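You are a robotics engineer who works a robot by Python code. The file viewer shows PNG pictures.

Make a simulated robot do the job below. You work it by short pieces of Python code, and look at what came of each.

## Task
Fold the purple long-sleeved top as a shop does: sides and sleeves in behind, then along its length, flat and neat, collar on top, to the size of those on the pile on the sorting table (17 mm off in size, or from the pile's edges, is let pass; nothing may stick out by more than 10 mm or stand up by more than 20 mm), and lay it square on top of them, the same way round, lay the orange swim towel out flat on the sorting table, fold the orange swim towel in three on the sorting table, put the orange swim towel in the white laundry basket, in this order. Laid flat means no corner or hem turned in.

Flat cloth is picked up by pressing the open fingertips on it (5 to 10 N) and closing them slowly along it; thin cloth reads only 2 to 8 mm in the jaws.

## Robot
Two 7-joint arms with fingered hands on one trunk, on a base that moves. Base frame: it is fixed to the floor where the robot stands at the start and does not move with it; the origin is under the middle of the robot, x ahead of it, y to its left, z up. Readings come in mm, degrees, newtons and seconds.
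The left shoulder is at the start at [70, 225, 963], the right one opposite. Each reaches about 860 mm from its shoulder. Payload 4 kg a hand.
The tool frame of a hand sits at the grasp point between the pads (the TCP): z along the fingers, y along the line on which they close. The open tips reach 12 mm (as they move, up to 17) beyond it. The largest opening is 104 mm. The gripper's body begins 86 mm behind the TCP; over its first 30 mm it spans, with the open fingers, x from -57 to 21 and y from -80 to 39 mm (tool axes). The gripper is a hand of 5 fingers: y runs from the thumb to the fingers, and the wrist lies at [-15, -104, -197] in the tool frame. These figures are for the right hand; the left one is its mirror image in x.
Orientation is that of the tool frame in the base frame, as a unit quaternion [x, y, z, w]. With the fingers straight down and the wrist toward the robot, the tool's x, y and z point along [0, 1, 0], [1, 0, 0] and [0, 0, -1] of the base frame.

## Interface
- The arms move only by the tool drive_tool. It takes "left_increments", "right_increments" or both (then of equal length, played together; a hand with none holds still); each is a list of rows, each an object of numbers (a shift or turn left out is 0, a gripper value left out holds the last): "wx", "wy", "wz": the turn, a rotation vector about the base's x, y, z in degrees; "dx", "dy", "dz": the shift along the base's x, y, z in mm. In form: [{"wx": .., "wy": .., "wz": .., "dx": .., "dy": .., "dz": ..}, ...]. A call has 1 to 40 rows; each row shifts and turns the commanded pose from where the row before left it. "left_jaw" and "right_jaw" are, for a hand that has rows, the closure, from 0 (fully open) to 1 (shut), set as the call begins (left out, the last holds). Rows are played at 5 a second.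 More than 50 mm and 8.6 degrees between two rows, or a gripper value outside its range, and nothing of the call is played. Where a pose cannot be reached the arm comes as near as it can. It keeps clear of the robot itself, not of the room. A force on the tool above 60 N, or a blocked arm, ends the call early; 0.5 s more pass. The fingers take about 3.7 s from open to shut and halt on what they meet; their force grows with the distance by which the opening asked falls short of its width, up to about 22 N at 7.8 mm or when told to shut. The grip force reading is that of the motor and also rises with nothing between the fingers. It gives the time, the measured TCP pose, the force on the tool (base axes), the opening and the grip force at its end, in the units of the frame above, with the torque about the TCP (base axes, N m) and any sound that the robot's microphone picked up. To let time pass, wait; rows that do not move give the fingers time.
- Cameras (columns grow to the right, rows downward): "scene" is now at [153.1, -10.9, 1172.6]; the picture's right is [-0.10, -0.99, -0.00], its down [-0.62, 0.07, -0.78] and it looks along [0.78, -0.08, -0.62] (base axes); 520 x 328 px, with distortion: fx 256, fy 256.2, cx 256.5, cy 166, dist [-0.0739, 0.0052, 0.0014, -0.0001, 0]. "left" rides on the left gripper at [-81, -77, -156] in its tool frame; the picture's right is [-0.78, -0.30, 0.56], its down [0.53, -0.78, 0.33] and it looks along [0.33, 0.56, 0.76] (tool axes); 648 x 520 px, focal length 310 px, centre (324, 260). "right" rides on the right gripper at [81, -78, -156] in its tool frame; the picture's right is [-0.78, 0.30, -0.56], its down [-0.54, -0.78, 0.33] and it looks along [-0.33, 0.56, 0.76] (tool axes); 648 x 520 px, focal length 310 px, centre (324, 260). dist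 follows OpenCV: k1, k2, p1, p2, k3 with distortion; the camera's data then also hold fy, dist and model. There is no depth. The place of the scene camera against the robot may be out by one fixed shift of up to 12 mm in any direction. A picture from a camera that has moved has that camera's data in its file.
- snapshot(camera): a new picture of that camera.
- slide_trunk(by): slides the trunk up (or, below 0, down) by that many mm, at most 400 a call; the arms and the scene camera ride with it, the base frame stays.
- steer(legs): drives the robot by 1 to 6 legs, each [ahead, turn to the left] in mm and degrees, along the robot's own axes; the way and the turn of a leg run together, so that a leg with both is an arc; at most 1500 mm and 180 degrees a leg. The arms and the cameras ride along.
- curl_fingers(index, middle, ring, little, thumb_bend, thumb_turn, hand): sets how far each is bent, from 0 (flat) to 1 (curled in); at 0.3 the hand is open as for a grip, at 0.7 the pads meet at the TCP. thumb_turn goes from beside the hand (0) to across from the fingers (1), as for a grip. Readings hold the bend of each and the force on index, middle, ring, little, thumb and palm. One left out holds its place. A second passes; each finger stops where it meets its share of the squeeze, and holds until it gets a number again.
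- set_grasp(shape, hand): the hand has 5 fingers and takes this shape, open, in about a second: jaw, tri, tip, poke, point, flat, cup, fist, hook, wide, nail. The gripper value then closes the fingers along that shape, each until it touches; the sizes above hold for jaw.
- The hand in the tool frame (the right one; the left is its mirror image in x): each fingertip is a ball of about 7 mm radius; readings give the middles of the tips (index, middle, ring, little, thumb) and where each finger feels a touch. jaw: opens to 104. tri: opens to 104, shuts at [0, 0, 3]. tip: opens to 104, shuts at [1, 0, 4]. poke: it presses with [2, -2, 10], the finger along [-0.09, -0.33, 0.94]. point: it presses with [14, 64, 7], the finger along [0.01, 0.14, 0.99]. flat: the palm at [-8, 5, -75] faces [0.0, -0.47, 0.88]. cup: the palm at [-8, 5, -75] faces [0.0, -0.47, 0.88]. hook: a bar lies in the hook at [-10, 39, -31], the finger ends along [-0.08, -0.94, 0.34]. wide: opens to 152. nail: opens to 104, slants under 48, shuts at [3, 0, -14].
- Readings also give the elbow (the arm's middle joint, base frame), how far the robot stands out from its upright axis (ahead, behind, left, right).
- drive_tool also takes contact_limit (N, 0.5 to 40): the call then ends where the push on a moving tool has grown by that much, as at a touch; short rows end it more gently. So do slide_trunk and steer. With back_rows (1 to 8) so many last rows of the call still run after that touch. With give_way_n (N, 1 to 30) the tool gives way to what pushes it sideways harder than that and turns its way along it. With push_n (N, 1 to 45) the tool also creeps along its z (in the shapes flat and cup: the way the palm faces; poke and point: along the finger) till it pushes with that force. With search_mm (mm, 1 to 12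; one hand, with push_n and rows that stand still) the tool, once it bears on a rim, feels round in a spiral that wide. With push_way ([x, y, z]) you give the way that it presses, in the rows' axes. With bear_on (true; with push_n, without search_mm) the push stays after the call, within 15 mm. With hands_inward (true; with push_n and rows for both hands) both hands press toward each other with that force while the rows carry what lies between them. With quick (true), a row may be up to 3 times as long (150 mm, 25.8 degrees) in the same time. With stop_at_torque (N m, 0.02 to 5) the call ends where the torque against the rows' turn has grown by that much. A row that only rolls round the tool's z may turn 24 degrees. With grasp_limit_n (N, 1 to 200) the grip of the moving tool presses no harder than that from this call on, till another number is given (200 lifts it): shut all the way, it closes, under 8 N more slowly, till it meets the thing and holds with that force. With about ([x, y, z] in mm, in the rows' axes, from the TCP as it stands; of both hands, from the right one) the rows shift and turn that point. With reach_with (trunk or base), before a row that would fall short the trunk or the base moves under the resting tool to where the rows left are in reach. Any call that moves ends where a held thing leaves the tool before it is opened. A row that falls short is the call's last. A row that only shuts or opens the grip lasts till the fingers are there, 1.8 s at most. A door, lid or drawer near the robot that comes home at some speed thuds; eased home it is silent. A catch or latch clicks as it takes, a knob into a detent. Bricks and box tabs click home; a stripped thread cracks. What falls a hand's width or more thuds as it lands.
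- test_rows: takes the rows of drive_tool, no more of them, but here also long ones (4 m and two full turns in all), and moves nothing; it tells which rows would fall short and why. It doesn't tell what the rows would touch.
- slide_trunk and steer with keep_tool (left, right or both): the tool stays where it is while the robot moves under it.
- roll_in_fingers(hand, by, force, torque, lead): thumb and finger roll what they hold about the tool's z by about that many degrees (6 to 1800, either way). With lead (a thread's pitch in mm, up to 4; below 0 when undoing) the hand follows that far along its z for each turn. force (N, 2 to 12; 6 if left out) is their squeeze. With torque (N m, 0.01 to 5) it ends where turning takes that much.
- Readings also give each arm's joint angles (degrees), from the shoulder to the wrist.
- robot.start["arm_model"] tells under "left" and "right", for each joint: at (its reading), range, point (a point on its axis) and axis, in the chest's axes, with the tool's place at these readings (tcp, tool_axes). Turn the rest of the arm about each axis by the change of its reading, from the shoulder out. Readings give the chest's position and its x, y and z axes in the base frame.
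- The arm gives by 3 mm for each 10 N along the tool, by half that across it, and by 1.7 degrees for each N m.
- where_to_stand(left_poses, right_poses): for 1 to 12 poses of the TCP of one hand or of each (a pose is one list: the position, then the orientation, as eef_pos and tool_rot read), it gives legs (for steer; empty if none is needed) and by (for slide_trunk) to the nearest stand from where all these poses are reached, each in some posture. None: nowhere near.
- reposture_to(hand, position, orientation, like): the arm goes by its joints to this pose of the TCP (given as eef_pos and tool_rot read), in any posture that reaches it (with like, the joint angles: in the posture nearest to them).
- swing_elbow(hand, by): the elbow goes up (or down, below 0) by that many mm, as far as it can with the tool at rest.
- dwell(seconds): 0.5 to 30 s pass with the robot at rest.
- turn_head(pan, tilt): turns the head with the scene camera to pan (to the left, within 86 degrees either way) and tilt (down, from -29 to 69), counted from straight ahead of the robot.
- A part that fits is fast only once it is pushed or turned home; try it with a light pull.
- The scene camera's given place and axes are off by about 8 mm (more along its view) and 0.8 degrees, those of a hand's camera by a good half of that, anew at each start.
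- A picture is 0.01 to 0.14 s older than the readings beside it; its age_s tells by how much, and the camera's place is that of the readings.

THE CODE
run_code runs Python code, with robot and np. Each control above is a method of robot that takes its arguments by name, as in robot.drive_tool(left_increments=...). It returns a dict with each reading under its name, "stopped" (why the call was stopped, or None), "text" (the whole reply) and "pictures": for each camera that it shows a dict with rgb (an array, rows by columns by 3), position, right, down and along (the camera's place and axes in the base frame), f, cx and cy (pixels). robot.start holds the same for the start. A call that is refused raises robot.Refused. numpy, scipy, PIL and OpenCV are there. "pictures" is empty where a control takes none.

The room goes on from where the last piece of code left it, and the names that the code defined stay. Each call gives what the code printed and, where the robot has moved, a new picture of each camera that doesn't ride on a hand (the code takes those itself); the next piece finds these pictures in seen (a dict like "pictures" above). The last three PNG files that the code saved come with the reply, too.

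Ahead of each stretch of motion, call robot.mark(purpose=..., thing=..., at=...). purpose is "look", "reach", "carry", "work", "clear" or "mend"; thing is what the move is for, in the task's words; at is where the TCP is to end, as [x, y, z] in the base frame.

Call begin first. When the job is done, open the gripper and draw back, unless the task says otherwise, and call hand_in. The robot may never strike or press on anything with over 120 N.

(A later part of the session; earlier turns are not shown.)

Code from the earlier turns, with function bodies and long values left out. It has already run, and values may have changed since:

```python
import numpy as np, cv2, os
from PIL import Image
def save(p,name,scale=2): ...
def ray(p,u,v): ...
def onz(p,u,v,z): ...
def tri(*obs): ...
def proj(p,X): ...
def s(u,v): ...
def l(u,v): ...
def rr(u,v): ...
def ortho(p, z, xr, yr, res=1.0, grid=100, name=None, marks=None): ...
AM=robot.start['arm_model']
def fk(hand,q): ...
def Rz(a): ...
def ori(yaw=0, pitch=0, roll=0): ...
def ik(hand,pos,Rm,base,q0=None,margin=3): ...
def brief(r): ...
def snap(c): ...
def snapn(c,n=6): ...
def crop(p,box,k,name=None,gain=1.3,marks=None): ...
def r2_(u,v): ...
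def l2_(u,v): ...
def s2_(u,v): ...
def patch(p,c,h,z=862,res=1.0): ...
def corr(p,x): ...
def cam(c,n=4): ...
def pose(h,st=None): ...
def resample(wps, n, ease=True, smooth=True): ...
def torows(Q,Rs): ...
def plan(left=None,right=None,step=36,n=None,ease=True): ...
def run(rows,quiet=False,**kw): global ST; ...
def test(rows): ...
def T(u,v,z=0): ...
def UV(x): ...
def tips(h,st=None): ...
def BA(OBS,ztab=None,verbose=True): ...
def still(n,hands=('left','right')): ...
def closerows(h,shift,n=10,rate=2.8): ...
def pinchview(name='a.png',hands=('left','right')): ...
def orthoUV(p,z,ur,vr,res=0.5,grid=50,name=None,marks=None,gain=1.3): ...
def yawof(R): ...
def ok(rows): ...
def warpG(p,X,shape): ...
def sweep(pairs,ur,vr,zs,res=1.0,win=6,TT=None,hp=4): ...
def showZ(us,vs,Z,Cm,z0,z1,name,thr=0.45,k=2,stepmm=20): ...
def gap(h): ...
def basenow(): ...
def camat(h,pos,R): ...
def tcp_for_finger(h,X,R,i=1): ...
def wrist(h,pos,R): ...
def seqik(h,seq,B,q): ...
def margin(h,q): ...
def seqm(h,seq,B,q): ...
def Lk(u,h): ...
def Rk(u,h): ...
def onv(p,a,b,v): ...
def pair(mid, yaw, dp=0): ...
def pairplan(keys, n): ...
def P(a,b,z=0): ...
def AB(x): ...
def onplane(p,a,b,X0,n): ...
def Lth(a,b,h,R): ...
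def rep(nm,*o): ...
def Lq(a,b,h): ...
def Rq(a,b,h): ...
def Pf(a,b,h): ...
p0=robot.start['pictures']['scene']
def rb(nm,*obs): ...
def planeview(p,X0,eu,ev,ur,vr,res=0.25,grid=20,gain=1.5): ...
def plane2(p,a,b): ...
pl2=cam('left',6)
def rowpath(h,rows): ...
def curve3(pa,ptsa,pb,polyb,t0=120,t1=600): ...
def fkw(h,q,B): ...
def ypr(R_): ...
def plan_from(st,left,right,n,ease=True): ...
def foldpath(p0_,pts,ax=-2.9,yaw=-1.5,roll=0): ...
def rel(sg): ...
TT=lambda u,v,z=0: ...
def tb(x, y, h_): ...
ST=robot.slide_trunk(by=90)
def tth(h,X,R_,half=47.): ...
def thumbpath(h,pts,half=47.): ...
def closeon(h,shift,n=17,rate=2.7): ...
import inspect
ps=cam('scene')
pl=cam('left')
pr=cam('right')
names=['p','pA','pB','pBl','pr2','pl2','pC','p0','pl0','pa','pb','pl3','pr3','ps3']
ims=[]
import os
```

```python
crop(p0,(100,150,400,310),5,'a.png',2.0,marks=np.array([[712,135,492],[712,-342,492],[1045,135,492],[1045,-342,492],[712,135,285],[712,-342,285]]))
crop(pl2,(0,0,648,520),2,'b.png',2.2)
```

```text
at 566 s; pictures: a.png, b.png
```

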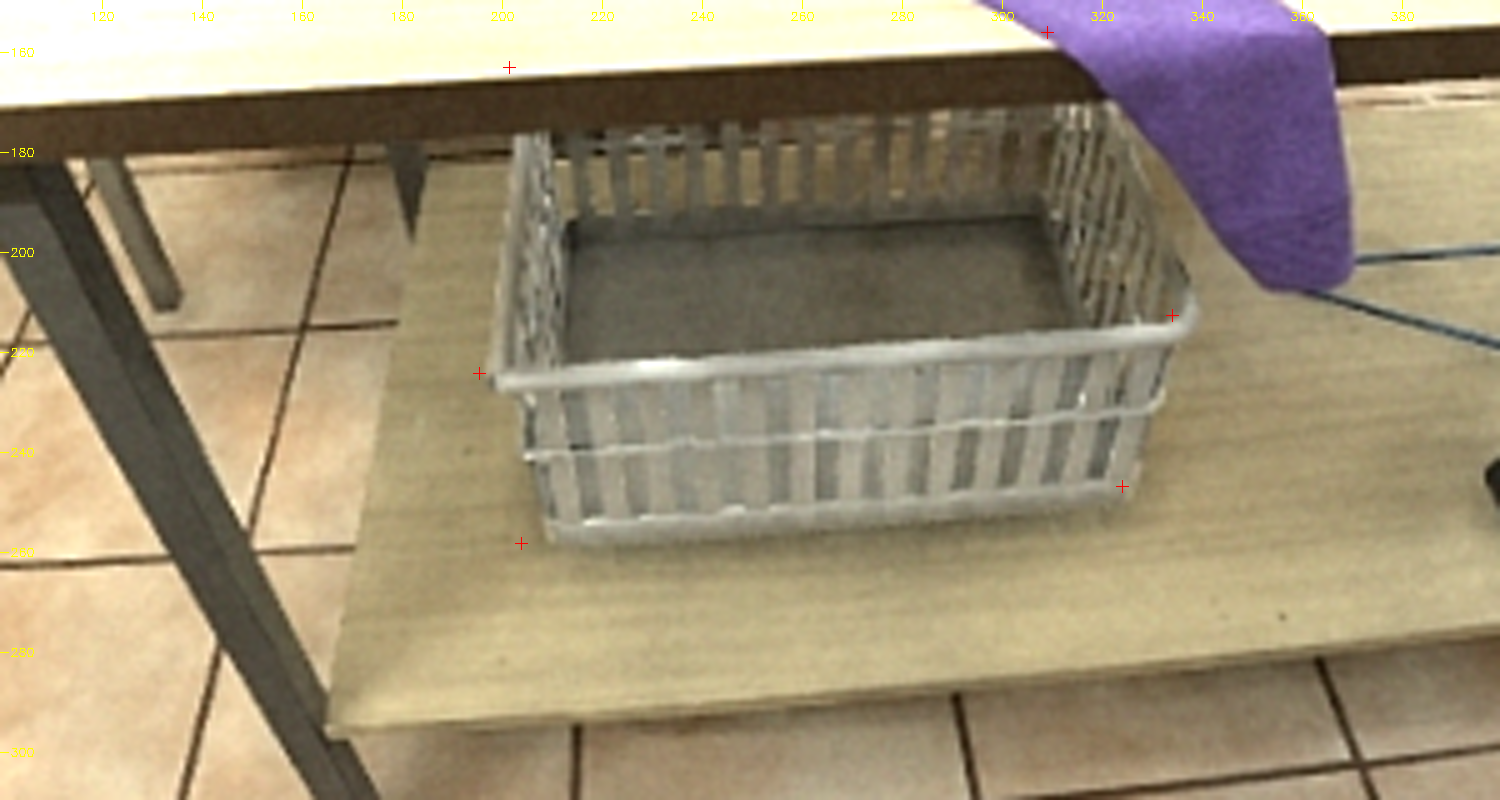

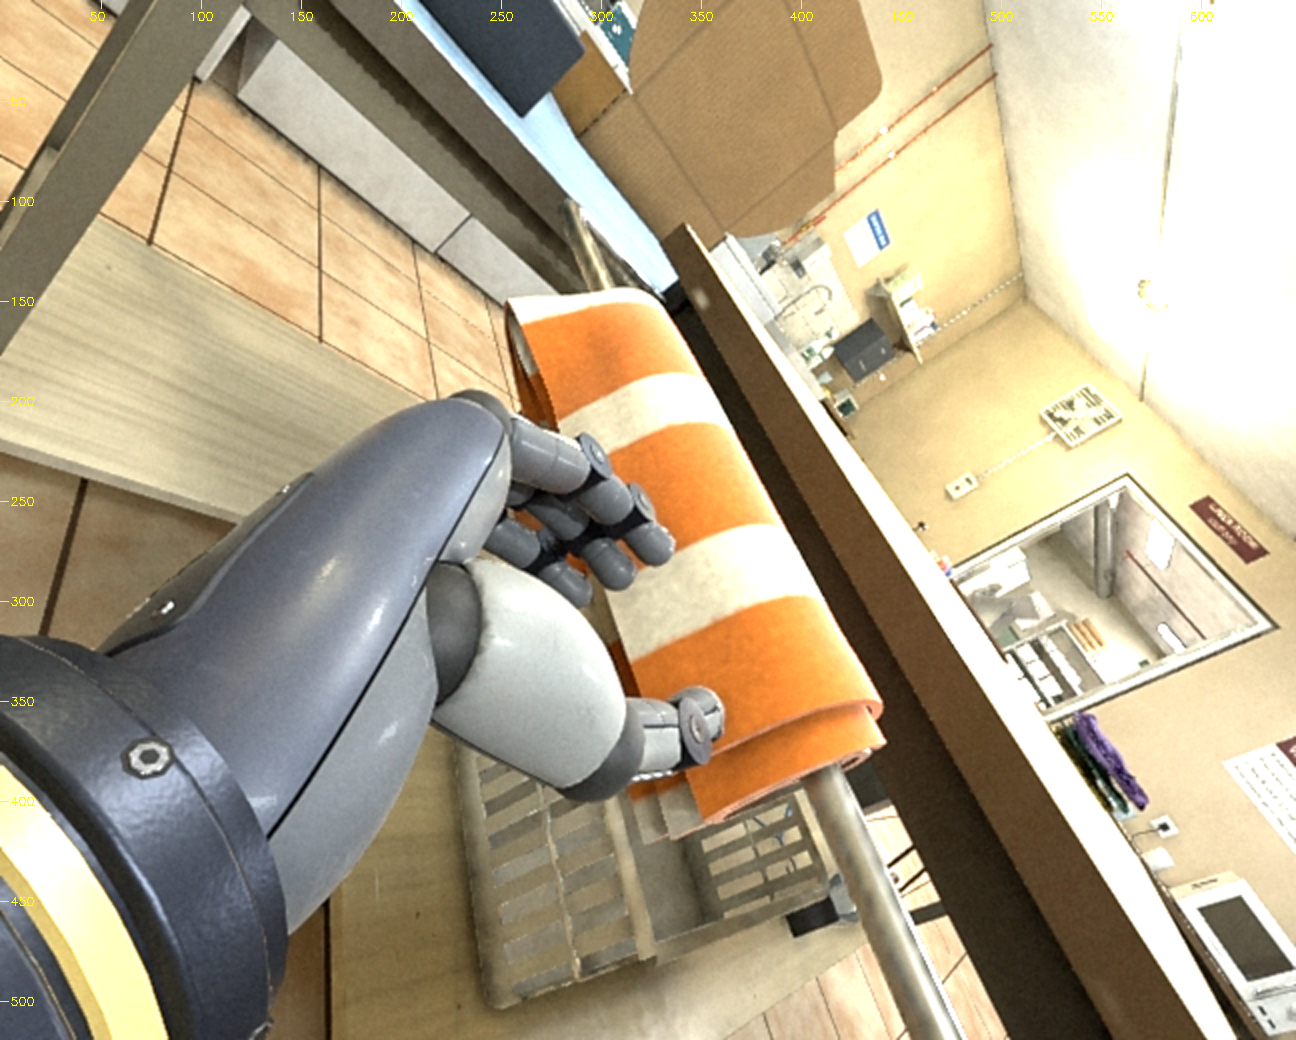

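```python
def armpts(h,q,B):
    p_,R_,pts=fk(h,np.array(q,float)); T=lambda v: Rz(B[2])@v+np.array([B[0],B[1],B[3]])
    return T(pts[1]),T(pts[3]),T(pts[5]),T(p_),Rz(B[2])@R_
B=basenow()
for h in ('left','right'):
    q=ST[h+'_joint angles']; a=armpts(h,q,B); print(h,[np.round(v) for v in a[:4]],ST[h+'_elbow'], np.round(wrist(h,*pose(h))))
def dbox(P,lo,hi): return np.linalg.norm(np.maximum(np.maximum(np.array(lo)-P,P-np.array(hi)),0),axis=-1)
WALLS=[((712,-342,280),(730,135,492)),((1027,-342,280),(1045,135,492)),((712,117,280),(1045,135,492)),((712,-342,280),(1045,-324,492))]
def spheres(h,q,B):
    s_,e_,w_,t_,R_=armpts(h,q,B); sx=1 if h=='right' else -1
    P=[];r=[];nm=[]
    for a in np.linspace(0,1,12): P.append(s_+(e_-s_)*a); r.append(60); nm.append('up')
    for a in np.linspace(0,1,16): P.append(e_+(w_-e_)*a); r.append(56-14*a); nm.append('fore')
    for v,rr,n_ in [((-15,-75,-160),40,'cuff'),((-15,-40,-120),40,'palm'),((-15,5,-85),38,'back'),((-15,30,-45),28,'knuck'),((0,-40,-60),22,'thumb'),((81,-78,-156),30,'cam')]:
        P.append(t_+R_@np.array([sx*v[0],v[1],v[2]])); r.append(rr); nm.append(n_)
    return np.array(P),np.array(r),nm
def clear(h,q,B):
    P,r,nm=spheres(h,q,B)
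    dt=dbox(P,(555,-1500,830),(1400,350,862))-r
    db=np.min([dbox(P,lo,hi) for lo,hi in WALLS],axis=0)-r
    return 'tab %d(%s) bas %d(%s)'%(dt.min(),nm[dt.argmin()],db.min(),nm[db.argmin()])
def sim(stages,verbose=True):
    for h,y,yw in (('left',13,-1),('right',-221,1)):
        q=np.array(ST[h+'_joint angles'],float); prev=None
        p_,R_=pose(h); prev=np.array([p_[0],p_[2],78,10,B[0],B[3]])
        for st in stages:
            cur=np.array(st,float)
            for a in np.linspace(0,1,5)[1:]:
                x,z,pit,yaw,bx,cz=prev+(cur-prev)*a
                Bb=(bx,B[1],B[2],cz); q,e,ea=ik(h,(x,y,z),ori(yw*yaw,pit,0),Bb,q)
            prev=cur
            print(h[0],st,'err',round(e+5*ea),'m',round(margin(h,q)),np.round(q).astype(int).tolist(),'el',np.round(armpts(h,q,Bb)[1]).astype(int).tolist(),clear(h,q,Bb))
bx=B[0]; cz=B[3]
sim([(535,930,72,10,bx,cz),(490,1030,60,10,bx,cz),(490,700,60,10,bx,cz-330),(740,700,55,10,bx,cz-330),(740,700,55,10,bx,770),(900,640,45,10,bx,770),(985,470,28,10,bx,770),(930,400,14,10,bx,770),(865,352,0,10,bx,770)])
```

```text
left [array([ 229.,  132., 1292.]), array([ 305.,  300., 1017.]), array([336.,  70., 810.]), array([543.,  14., 873.])] [307.0, 300.0, 1017.0] [336.  69. 811.]
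right [array([ 229., -318., 1292.]), array([ 284., -494., 1018.]), array([ 331., -269.,  810.]), array([ 540., -221.,  873.])] [286.0, -495.0, 1018.0] [ 332. -269.  810.]
l (535, 930, 72, 10, 159.3, 1291.6) err 0 m 28 [16, 42, -94, 106, -98, -87, 118] el [301, 337, 1042] tab 78(thumb) bas 463(thumb)
l (490, 1030, 60, 10, 159.3, 1291.6) err 0 m 6 [15, 51, -95, 138, -87, -83, 94] el [285, 375, 1074] tab 190(thumb) bas 586(thumb)
l (490, 700, 60, 10, 159.3, 961.5999999999999) err 0 m 6 [15, 51, -95, 138, -87, -83, 94] el [285, 375, 744] tab 90(knuck) bas 325(knuck)
l (740, 700, 55, 10, 159.3, 961.5999999999999) err 0 m 30 [41, 44, -78, 114, -47, -59, 99] el [399, 346, 775] tab 39(back) bas 192(thumb)
l (740, 700, 55, 10, 159.3, 770) err 0 m 14 [63, 47, -69, 130, -11, -69, 78] el [446, 361, 667] tab 39(back) bas 192(thumb)
l (900, 640, 45, 10, 159.3, 770) err 0 m 52 [69, 35, -72, 92, 1, -46, 73] el [496, 304, 676] tab 82(fore) bas 164(thumb)
l (985, 470, 28, 10, 159.3, 770) err 0 m 38 [70, 15, -83, 45, 22, -24, 60] el [536, 198, 663] tab 103(up) bas 18(knuck)
l (930, 400, 14, 10, 159.3, 770) err 0 m 40 [69, 17, -88, 50, 39, -32, 50] el [530, 207, 655] tab 112(up) bas 38(palm)
l (865, 352, 0, 10, 159.3, 770) err 0 m 41 [67, 18, -90, 55, 50, -42, 44] el [525, 217, 648] tab 120(up) bas 16(cam)
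r (535, 930, 72, 10, 159.3, 1291.6) err 0 m 31 [12, 45, -89, 107, -100, -84, 122] el [281, -538, 1051] tab 78(thumb) bas 463(thumb)
r (490, 1030, 60, 10, 159.3, 1291.6) err 0 m 5 [10, 56, -90, 139, -88, -80, 98] el [263, -580, 1094] tab 190(thumb) bas 586(thumb)
r (490, 700, 60, 10, 159.3, 961.5999999999999) err 0 m 5 [10, 56, -90, 139, -88, -80, 98] el [263, -580, 764] tab 90(knuck) bas 325(knuck)
r (740, 700, 55, 10, 159.3, 961.5999999999999) err 0 m 29 [38, 47, -74, 115, -48, -56, 100] el [381, -545, 777] tab 39(back) bas 192(thumb)
r (740, 700, 55, 10, 159.3, 770) err 0 m 13 [61, 51, -66, 131, -10, -65, 78] el [426, -563, 669] tab 39(back) bas 192(thumb)
r (900, 640, 45, 10, 159.3, 770) err 0 m 51 [68, 37, -70, 93, 2, -44, 72] el [486, -502, 675] tab 82(fore) bas 163(thumb)
r (985, 470, 28, 10, 159.3, 770) err 0 m 40 [70, 17, -83, 46, 24, -22, 58] el [532, -397, 665] tab 103(up) bas 18(knuck)
r (930, 400, 14, 10, 159.3, 770) err 0 m 42 [69, 19, -89, 50, 41, -30, 48] el [527, -406, 658] tab 110(up) bas 37(palm)
r (865, 352, 0, 10, 159.3, 770) err 0 m 44 [68, 21, -91, 56, 52, -41, 42] el [521, -417, 652] tab 118(up) bas 16(cam)
at 566 s; pictures: none, as the robot has not moved
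```

```python
YL,YR=13.5,-221.5
def both(wps):
    return dict(left=[((x,YL,z),ori(-yw,pt,0)) for x,z,pt,yw in wps], right=[((x,YR,z),ori(yw,pt,0)) for x,z,pt,yw in wps])
rows=plan(**both([(538,900,75,10),(525,965,66,10),(485,1022,60,10)]),n=12)
robot.mark(purpose='carry',thing='orange swim towel',at=[485,-104,1022])
if ok(rows):
    run(rows); print(gap('left'),gap('right'),ST['left_elbow'],ST['right_elbow'])
    pl=cam('left'); pr=cam('right'); save(pl,'l.png',1); save(pr,'r.png',1)
```

```text
t 569.5 stop None base [157.7, -95.2, -0.1] chest [160.6, -92.5, 1291.4]
  left [ 485.    13.9 1018.9] [0.663, 0.559, 0.318, 0.383] F [ 2.3 -2.1 -0.5] w 0.0 gf 21.8 ff [0.0, 0.1, 0.0, 0.0, 0.1, 0.1] q [12, 51, -95, 137, -89, -83, 96]
  right [ 485.1 -222.1 1018.3] [0.558, 0.665, 0.381, 0.318] F [2.1 1.2 1.1] w 0.0 gf 22.6 ff [0.0, 0.0, 0.1, 0.1, 0.0, 0.0] q [8, 56, -90, 138, -90, -80, 100]
19.5 18.3 [278.0, 374.0, 1071.0] [258.0, -580.0, 1092.0]
at 570 s; pictures: scene, l.png, r.png
```

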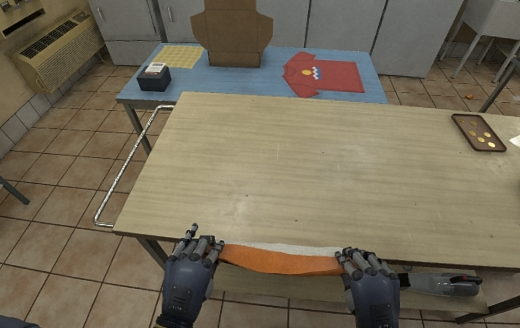

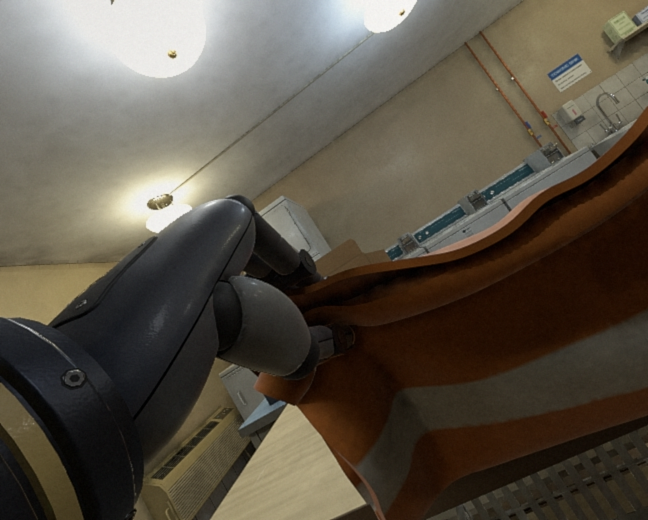

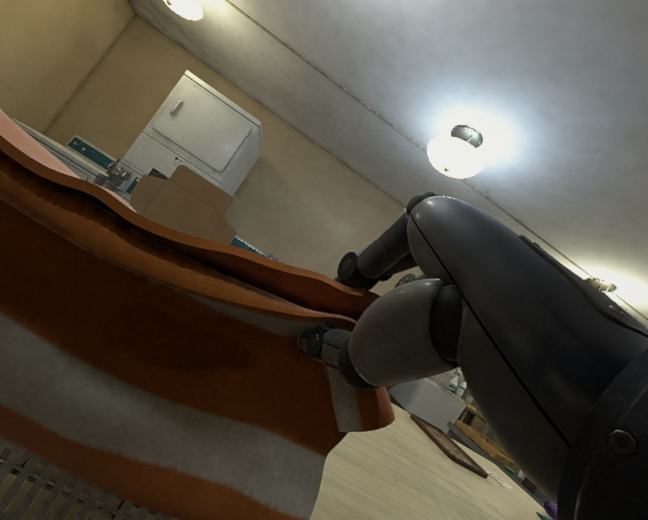

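```python
E=np.array([[555,y,z] for y in np.arange(-350,150,25) for z in (861.5,830)])
crop(pl,(240,280,648,520),3,'l.png',2.2,marks=E)
crop(pr,(0,280,420,520),3,'r.png',2.2,marks=E)
print(pl['position'],pr['position'])
ps=cam('scene'); crop(ps,(150,200,420,328),4,'s.png',1.3)
```

```text
[ 294.5  -33.9 1030.5] [ 303.9 -172.6 1028.7]
at 570 s; pictures: l.png, r.png, s.png
```

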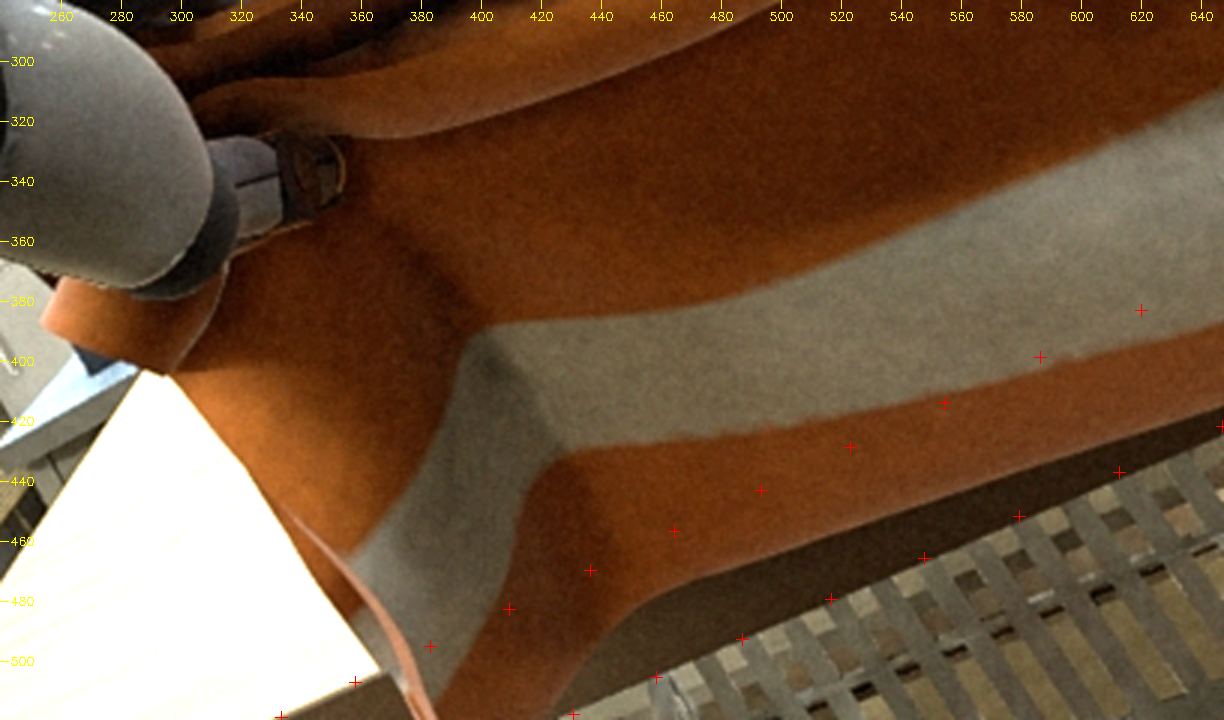

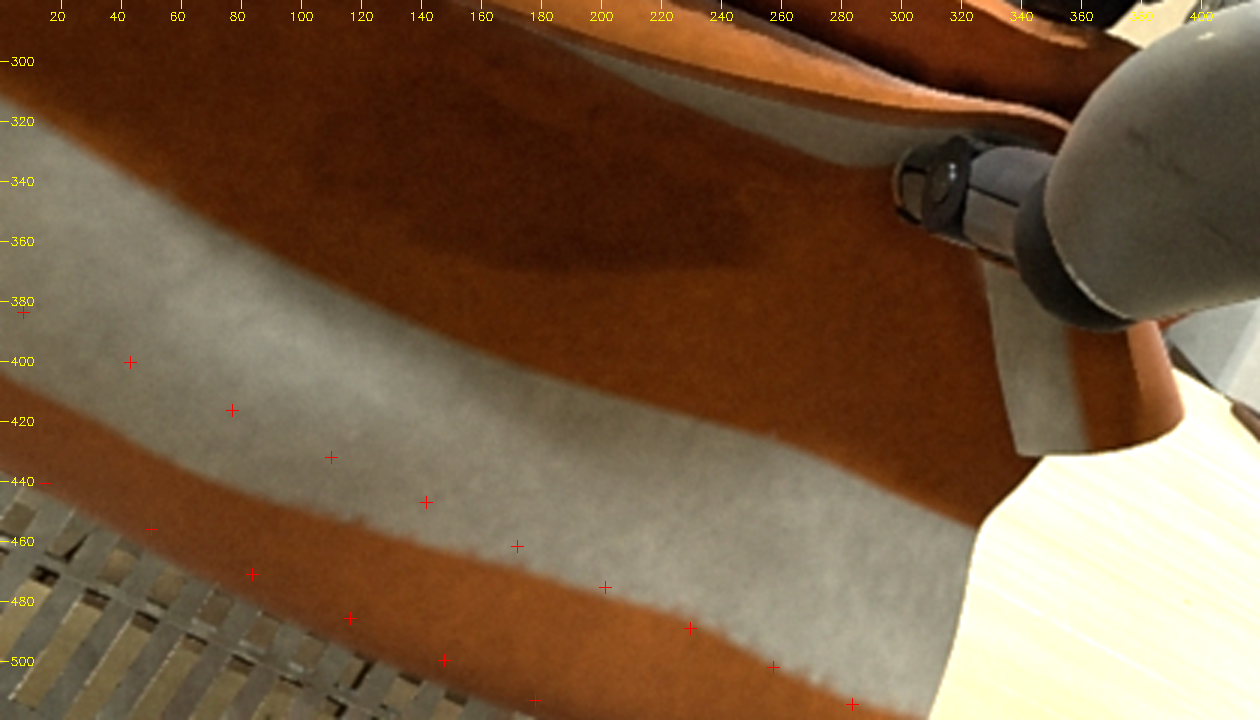

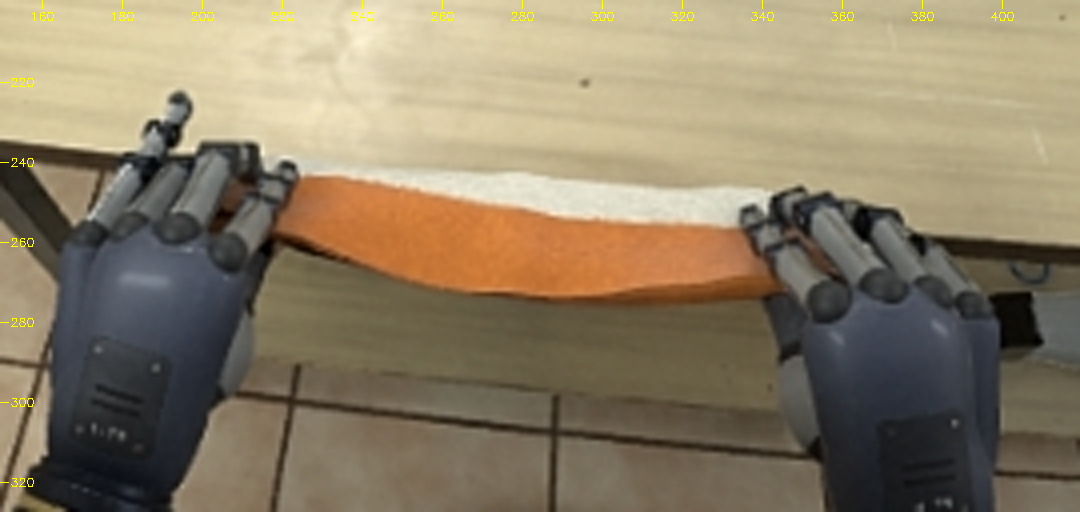

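```python
for X in (490,510,530):
    print(X,[np.round(onplane(pl,u,v,np.array([X,0,0.]),np.array([1.,0,0]))) for u,v in ((640,418),(540,447),(450,479),(425,515))],[np.round(onplane(pr,u,v,np.array([X,0,0.]),np.array([1.,0,0]))) for u,v in ((2,437),(90,480),(170,515))])
robot.mark(purpose='carry',thing='orange swim towel',at=[485,-104,699])
ST=robot.slide_trunk(by=-320); brief(ST); print(gap('left'),gap('right'),ST['left_elbow'],ST['right_elbow'])
ps=cam('scene'); pl=cam('left'); pr=cam('right'); save(ps,'s.png',2); save(pl,'l.png',1); save(pr,'r.png',1)
```

```text
490 [array([ 490., -100.,  883.]), array([490., -48., 891.]), array([490.,   6., 896.]), array([490.,  31., 883.])] [array([ 490., -113.,  881.]), array([ 490., -161.,  879.]), array([ 490., -208.,  879.])]
510 [array([ 510., -107.,  868.]), array([510., -50., 877.]), array([510.,  10., 882.]), array([510.,  38., 868.])] [array([ 510., -106.,  865.]), array([ 510., -160.,  863.]), array([ 510., -212.,  863.])]
530 [array([ 530., -114.,  853.]), array([530., -51., 862.]), array([530.,  14., 868.]), array([530.,  45., 853.])] [array([ 530., -100.,  849.]), array([ 530., -159.,  846.]), array([ 530., -216.,  847.])]
t 575.0 stop None base [157.7, -95.2, -0.1] chest [160.6, -92.5, 971.5]
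  left [484.9  13.7 699.5] [0.663, 0.559, 0.318, 0.383] F [ 4.4 -2.7 -1.5] w 0.0 gf 21.8 ff [0.1, 0.0, 0.1, 0.0, 0.1, 0.0] q [13, 50, -96, 137, -88, -84, 96]
  right [ 485.7 -222.1  699.1] [0.558, 0.665, 0.381, 0.318] F [0.7 2.4 0.8] w 0.0 gf 22.1 ff [0.1, 0.1, 0.1, 0.0, 0.0, 0.0] q [8, 56, -90, 138, -90, -80, 100]
19.5 18.3 [281.0, 374.0, 752.0] [259.0, -580.0, 772.0]
at 575 s; pictures: scene, s.png, l.png, r.png
```

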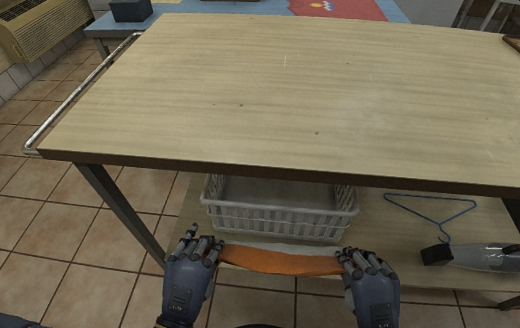

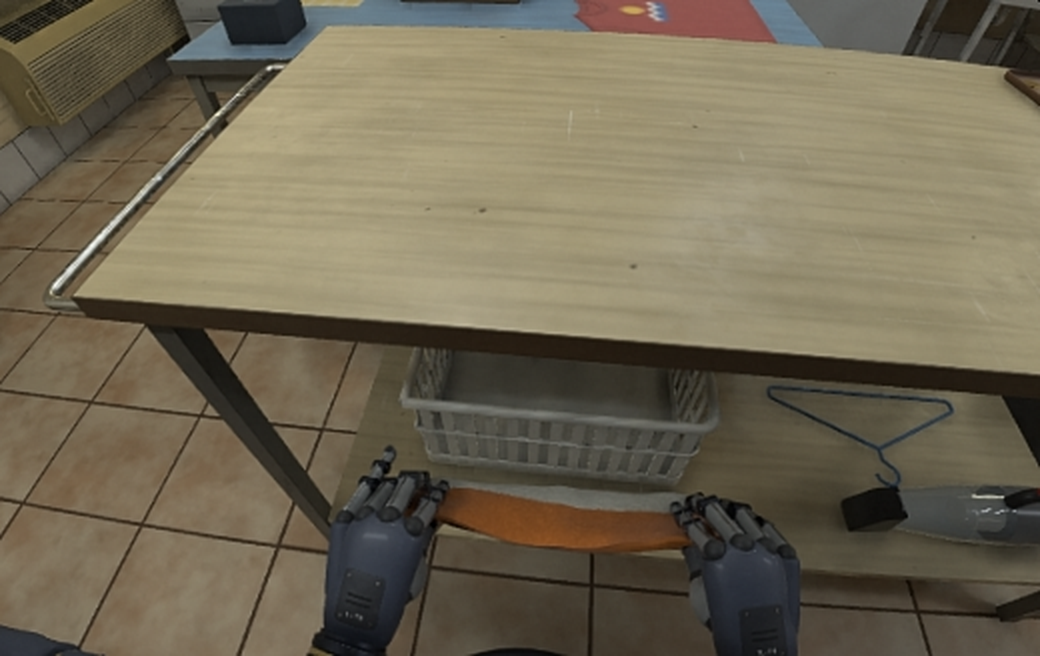

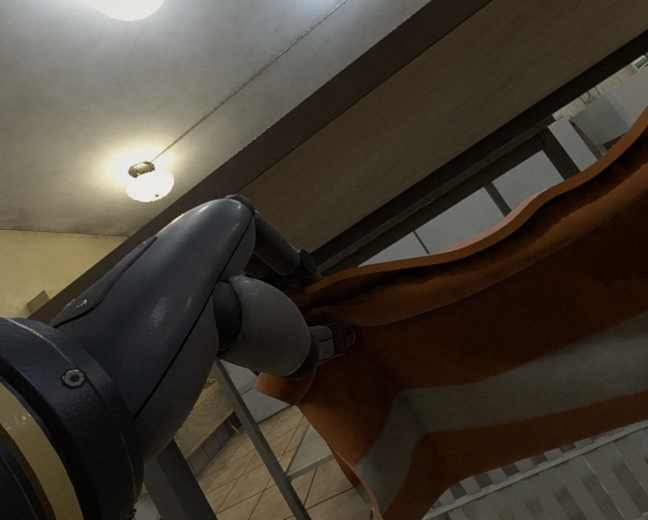

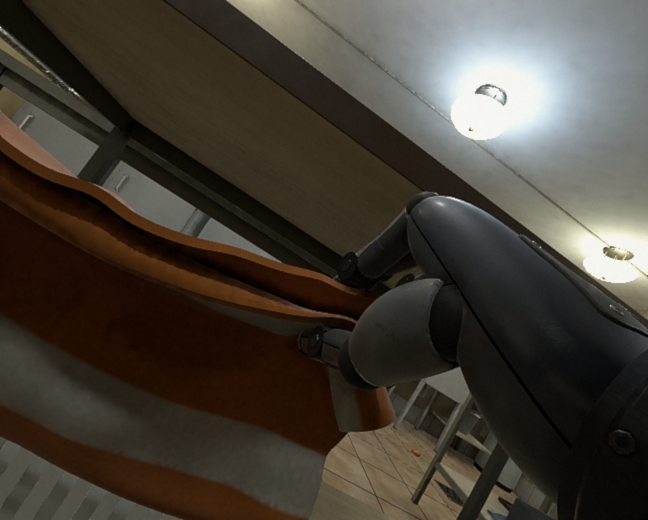

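```python
M=np.array([[712,135,492],[712,-342,492],[1045,135,492],[1045,-342,492],[712,-103,492],[712,0,492],[712,-200,492]])
crop(ps,(180,160,380,260),7,'s.png',1.8,marks=M)
crop(pl,(400,400,648,520),5,'l.png',1.8,marks=np.array([[x,y,492] for x in (712,1045) for y in np.arange(-340,140,40)]))
crop(pr,(0,400,200,520),5,'r.png',1.8,marks=np.array([[x,y,492] for x in (712,1045) for y in np.arange(-340,140,40)]))
print(pl['position'],ps['position'])
```

```text
[294.5 -34.1 711.1] [ 296.1  -80.  1171. ]
at 575 s; pictures: s.png, l.png, r.png
```

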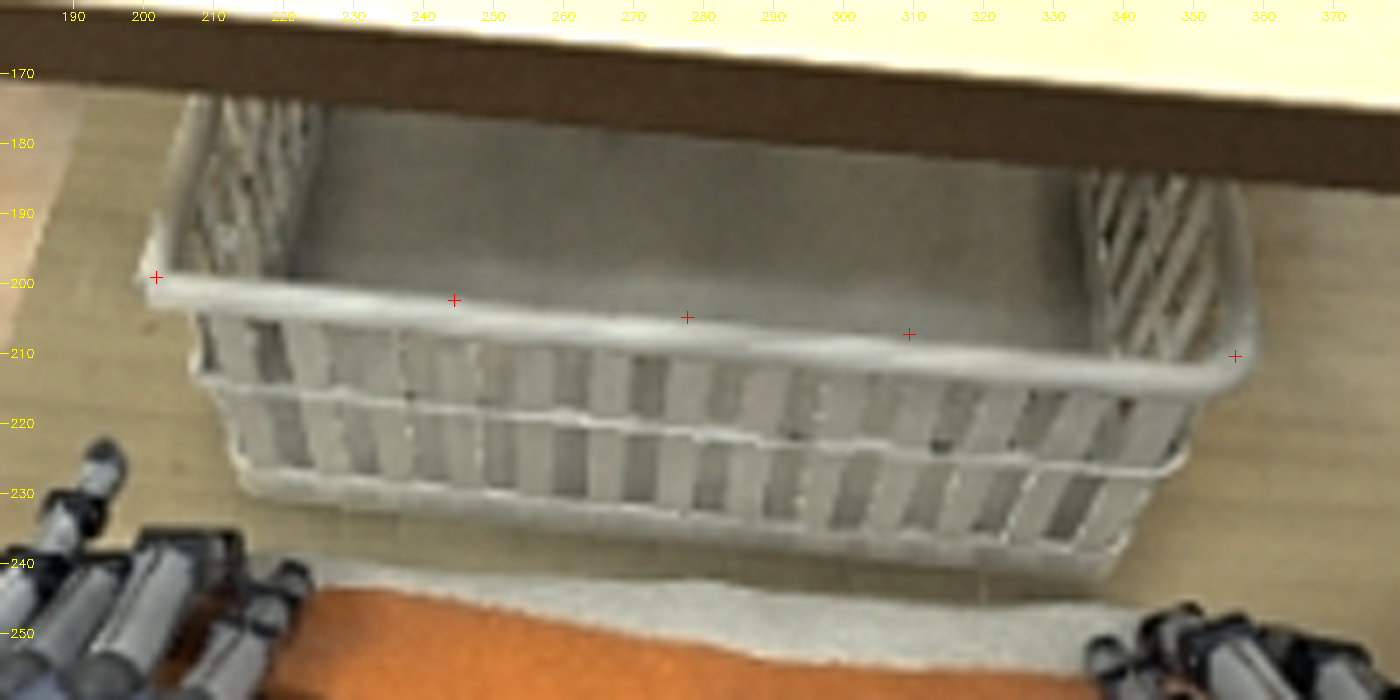

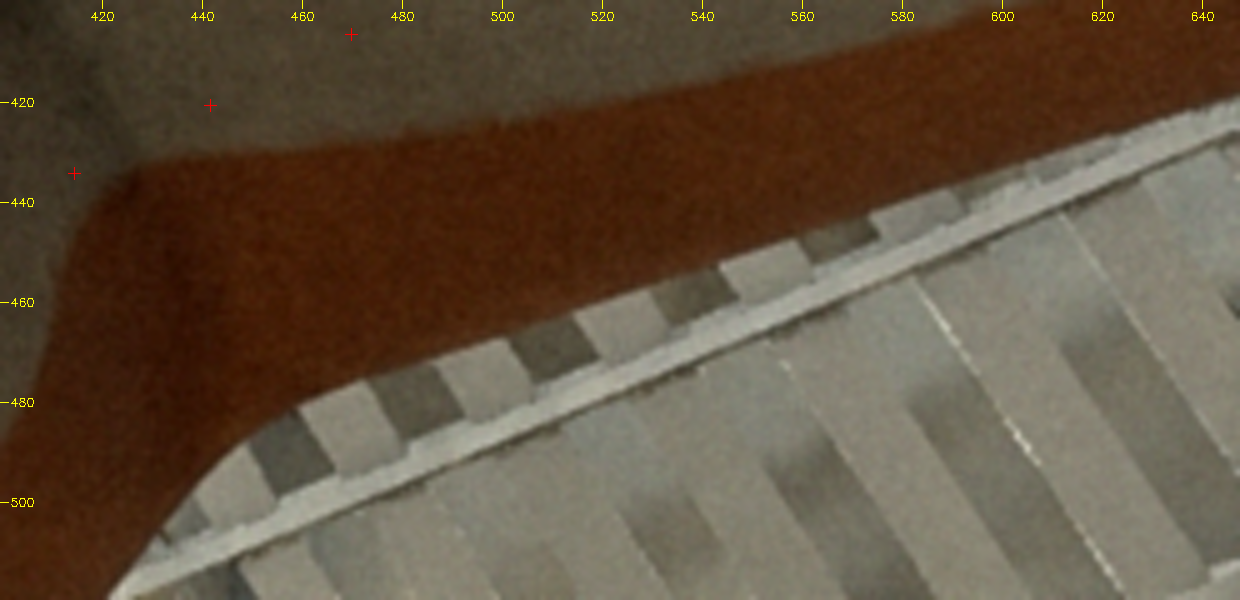

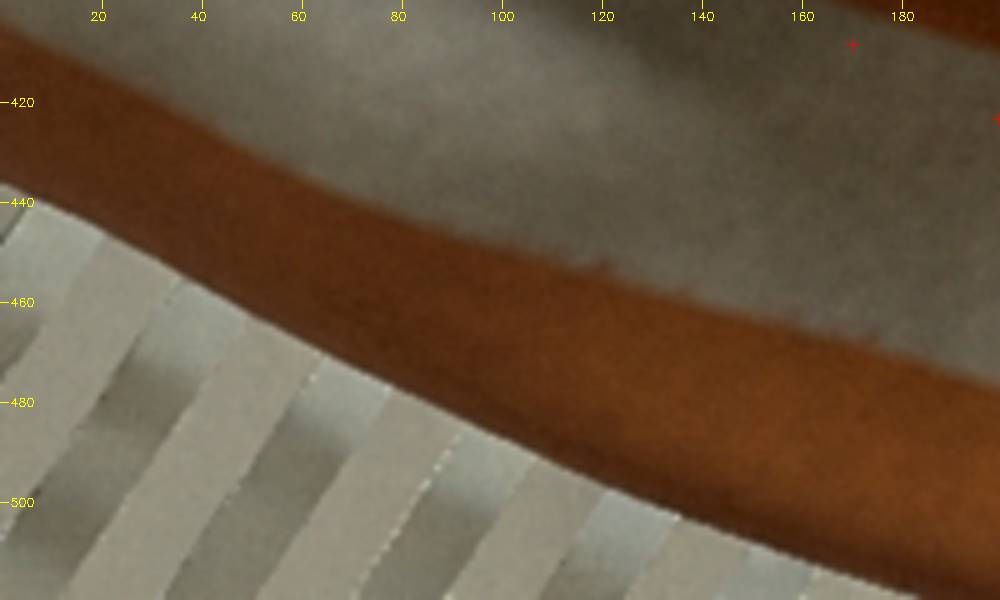

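```python
def planeof(p,a,b):
    o,d1=ray(p,*a); _,d2=ray(p,*b); n=np.cross(d1,d2); return o,n/np.linalg.norm(n)
def line2(A,Bp,y):
    (o1,n1),(o2,n2)=A,Bp
    return np.linalg.solve(np.array([n1,n2,[0,1,0]]),np.array([n1@o1,n2@o2,y]))
print('mid rib',[np.round(line2(planeof(pl,(430,514),(640,425)),planeof(ps,(212,214),(335,225.3)),y)) for y in (50,-100,-200)])
rows=plan(**both([(745,694,55,10)]),n=11)
robot.mark(purpose='carry',thing='orange swim towel',at=[745,-104,694])
if ok(rows):
    run(rows); print(gap('left'),gap('right'),ST['left_elbow'],ST['right_elbow'])
    for h in ('left','right'): print(clear(h,ST[h+'_joint angles'],basenow()))
    pl=cam('left'); pr=cam('right'); save(pl,'l.png',1); save(pr,'r.png',1)
```

```text
mid rib [array([717.,  50., 390.]), array([ 715., -100.,  389.]), array([ 714., -200.,  388.])]
t 577.8 stop None base [157.7, -95.2, -0.1] chest [160.5, -92.5, 971.4]
  left [745.   13.6 693.9] [0.68, 0.569, 0.299, 0.353] F [ 0.8 -2.   1. ] w 0.0 gf 22.7 ff [0.0, 0.1, 0.0, 0.0, 0.0, 0.0] q [40, 43, -78, 111, -49, -58, 101]
  right [ 745.1 -221.1  693.5] [0.57, 0.68, 0.351, 0.299] F [0.3 2.8 0. ] w 0.0 gf 21.4 ff [0.0, 0.0, 0.0, 0.0, 0.0, 0.0] q [36, 46, -73, 112, -50, -54, 101]
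19.5 16.8 [398.0, 342.0, 779.0] [380.0, -540.0, 778.0]
tab 44(back) bas 185(thumb)
tab 46(back) bas 184(thumb)
at 578 s; pictures: scene, l.png, r.png
```

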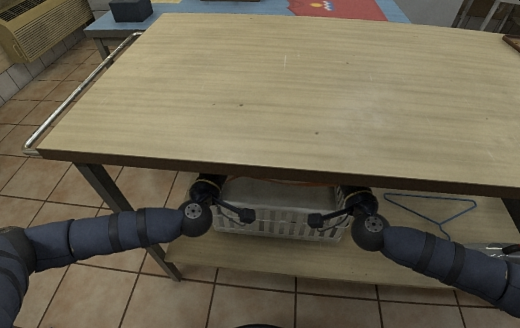

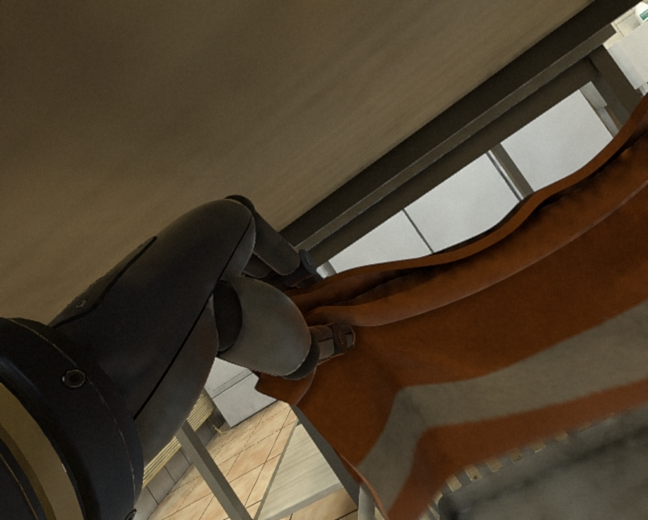

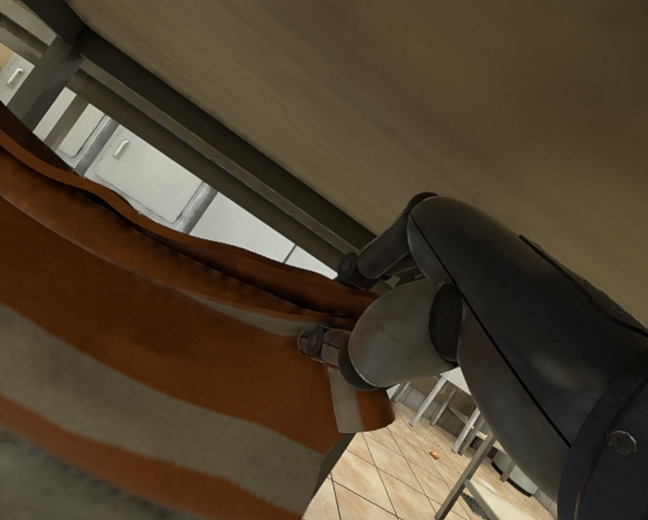

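```python
robot.mark(purpose='carry',thing='orange swim towel',at=[745,-104,694])
ST=robot.slide_trunk(by=-185,keep_tool='both'); brief(ST); print(gap('left'),gap('right'),ST['left_elbow'],ST['right_elbow'])
B=basenow()
def sim2(stages,dense=4):
    B=basenow()
    for h,y,yw in (('left',YL,-1),('right',YR,1)):
        q=np.array(ST[h+'_joint angles'],float)
        p_,R_=pose(h); a_=ypr(R_); prev=np.array([p_[0],p_[2],a_[1],abs(a_[0])])
        for st in stages:
            cur=np.array(st,float); cl=[]
            for a in np.linspace(0,1,dense+1)[1:]:
                x,z,pit,yaw=prev+(cur-prev)*a
                q,e,ea=ik(h,(x,y,z),ori(yw*yaw,pit,0),B,q); cl.append(clear(h,q,B))
            prev=cur
            print(h[0],st,'err',round(e+5*ea),'m',round(margin(h,q)),'el',np.round(armpts(h,q,B)[1]).astype(int).tolist(),cl[dense//2-1],'|',cl[-1])
print(ypr(pose('left')[1]),ypr(pose('right')[1]))
sim2([(880,660,48,10),(965,560,36,8),(975,470,26,6),(945,410,16,6),(900,370,7,6),(868,350,0,6)])
```

```text
t 581.5 stop None base [157.7, -95.2, -0.1] chest [160.5, -92.5, 786.3]
  left [744.6  13.8 694. ] [0.68, 0.57, 0.297, 0.352] F [ 3.7 -1.8 -0.2] w 0.0 gf 21.3 ff [0.0, 0.0, 0.0, 0.1, 0.0, 0.0] q [60, 47, -70, 129, -15, -67, 79]
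  right [ 745.  -221.3  694.1] [0.57, 0.68, 0.352, 0.299] F [0.8 2.3 0.6] w 0.0 gf 21.8 ff [0.0, 0.1, 0.1, 0.0, 0.0, 0.0] q [57, 51, -66, 130, -14, -63, 79]
19.5 16.8 [441.0, 360.0, 672.1] [422.0, -561.0, 672.0]
[-10.  55.   0.] [10. 55. -1.]
l (880, 660, 48, 10) err 0 m 46 el [486, 315, 683] tab 58(back) bas 169(thumb) | tab 71(back) bas 173(thumb)
l (965, 560, 36, 8) err 0 m 46 el [523, 245, 681] tab 95(fore) bas 142(thumb) | tab 91(up) bas 108(knuck)
l (975, 470, 26, 6) err 0 m 38 el [533, 196, 669] tab 94(up) bas 65(knuck) | tab 98(up) bas 25(knuck)
l (945, 410, 16, 6) err 0 m 36 el [531, 187, 660] tab 102(up) bas 25(knuck) | tab 106(up) bas 36(knuck)
l (900, 370, 7, 6) err 0 m 38 el [525, 199, 650] tab 111(up) bas 41(fore) | tab 116(up) bas 30(fore)
l (868, 350, 0, 6) err 0 m 39 el [522, 204, 646] tab 118(up) bas 26(fore) | tab 120(up) bas 21(fore)
r (880, 660, 48, 10) err 0 m 45 el [475, -513, 681] tab 58(back) bas 169(thumb) | tab 71(back) bas 173(thumb)
r (965, 560, 36, 8) err 0 m 49 el [516, -444, 680] tab 97(fore) bas 141(thumb) | tab 94(up) bas 108(knuck)
r (975, 470, 26, 6) err 0 m 40 el [529, -396, 669] tab 97(up) bas 65(knuck) | tab 99(up) bas 25(knuck)
r (945, 410, 16, 6) err 0 m 39 el [528, -387, 661] tab 102(up) bas 25(knuck) | tab 107(up) bas 36(knuck)
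r (900, 370, 7, 6) err 0 m 41 el [521, -399, 652] tab 111(up) bas 41(fore) | tab 116(up) bas 30(fore)
r (868, 350, 0, 6) err 0 m 42 el [518, -404, 649] tab 118(up) bas 26(fore) | tab 120(up) bas 22(fore)
at 582 s; pictures: scene
```

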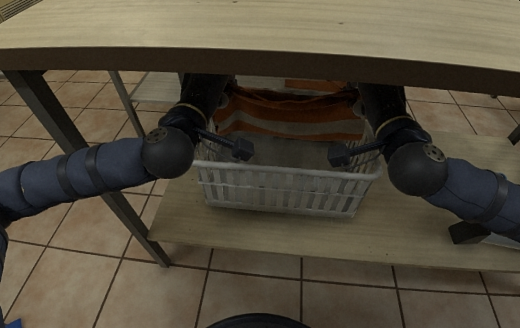

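```python
ps=cam('scene'); pl=cam('left'); pr=cam('right')
crop(ps,(150,60,430,230),5,'s.png',2.2,marks=np.array([[712,135,492],[712,-342,492],[1045,135,492],[1045,-342,492],[1025,110,285],[1025,-320,285]]))
FM=np.array([[1025,y,285] for y in np.arange(-320,120,43)])
crop(pl,(330,360,648,520),4,'l.png',2.5,marks=FM)
crop(pr,(0,360,380,520),3,'r.png',2.5,marks=FM)
print(onz(p0,213,196.5,285),onz(p0,308,193,285))
```

```text
[1043.5  107.3  285. ] [1018.5 -356.7  285. ]
at 582 s; pictures: s.png, l.png, r.png
```

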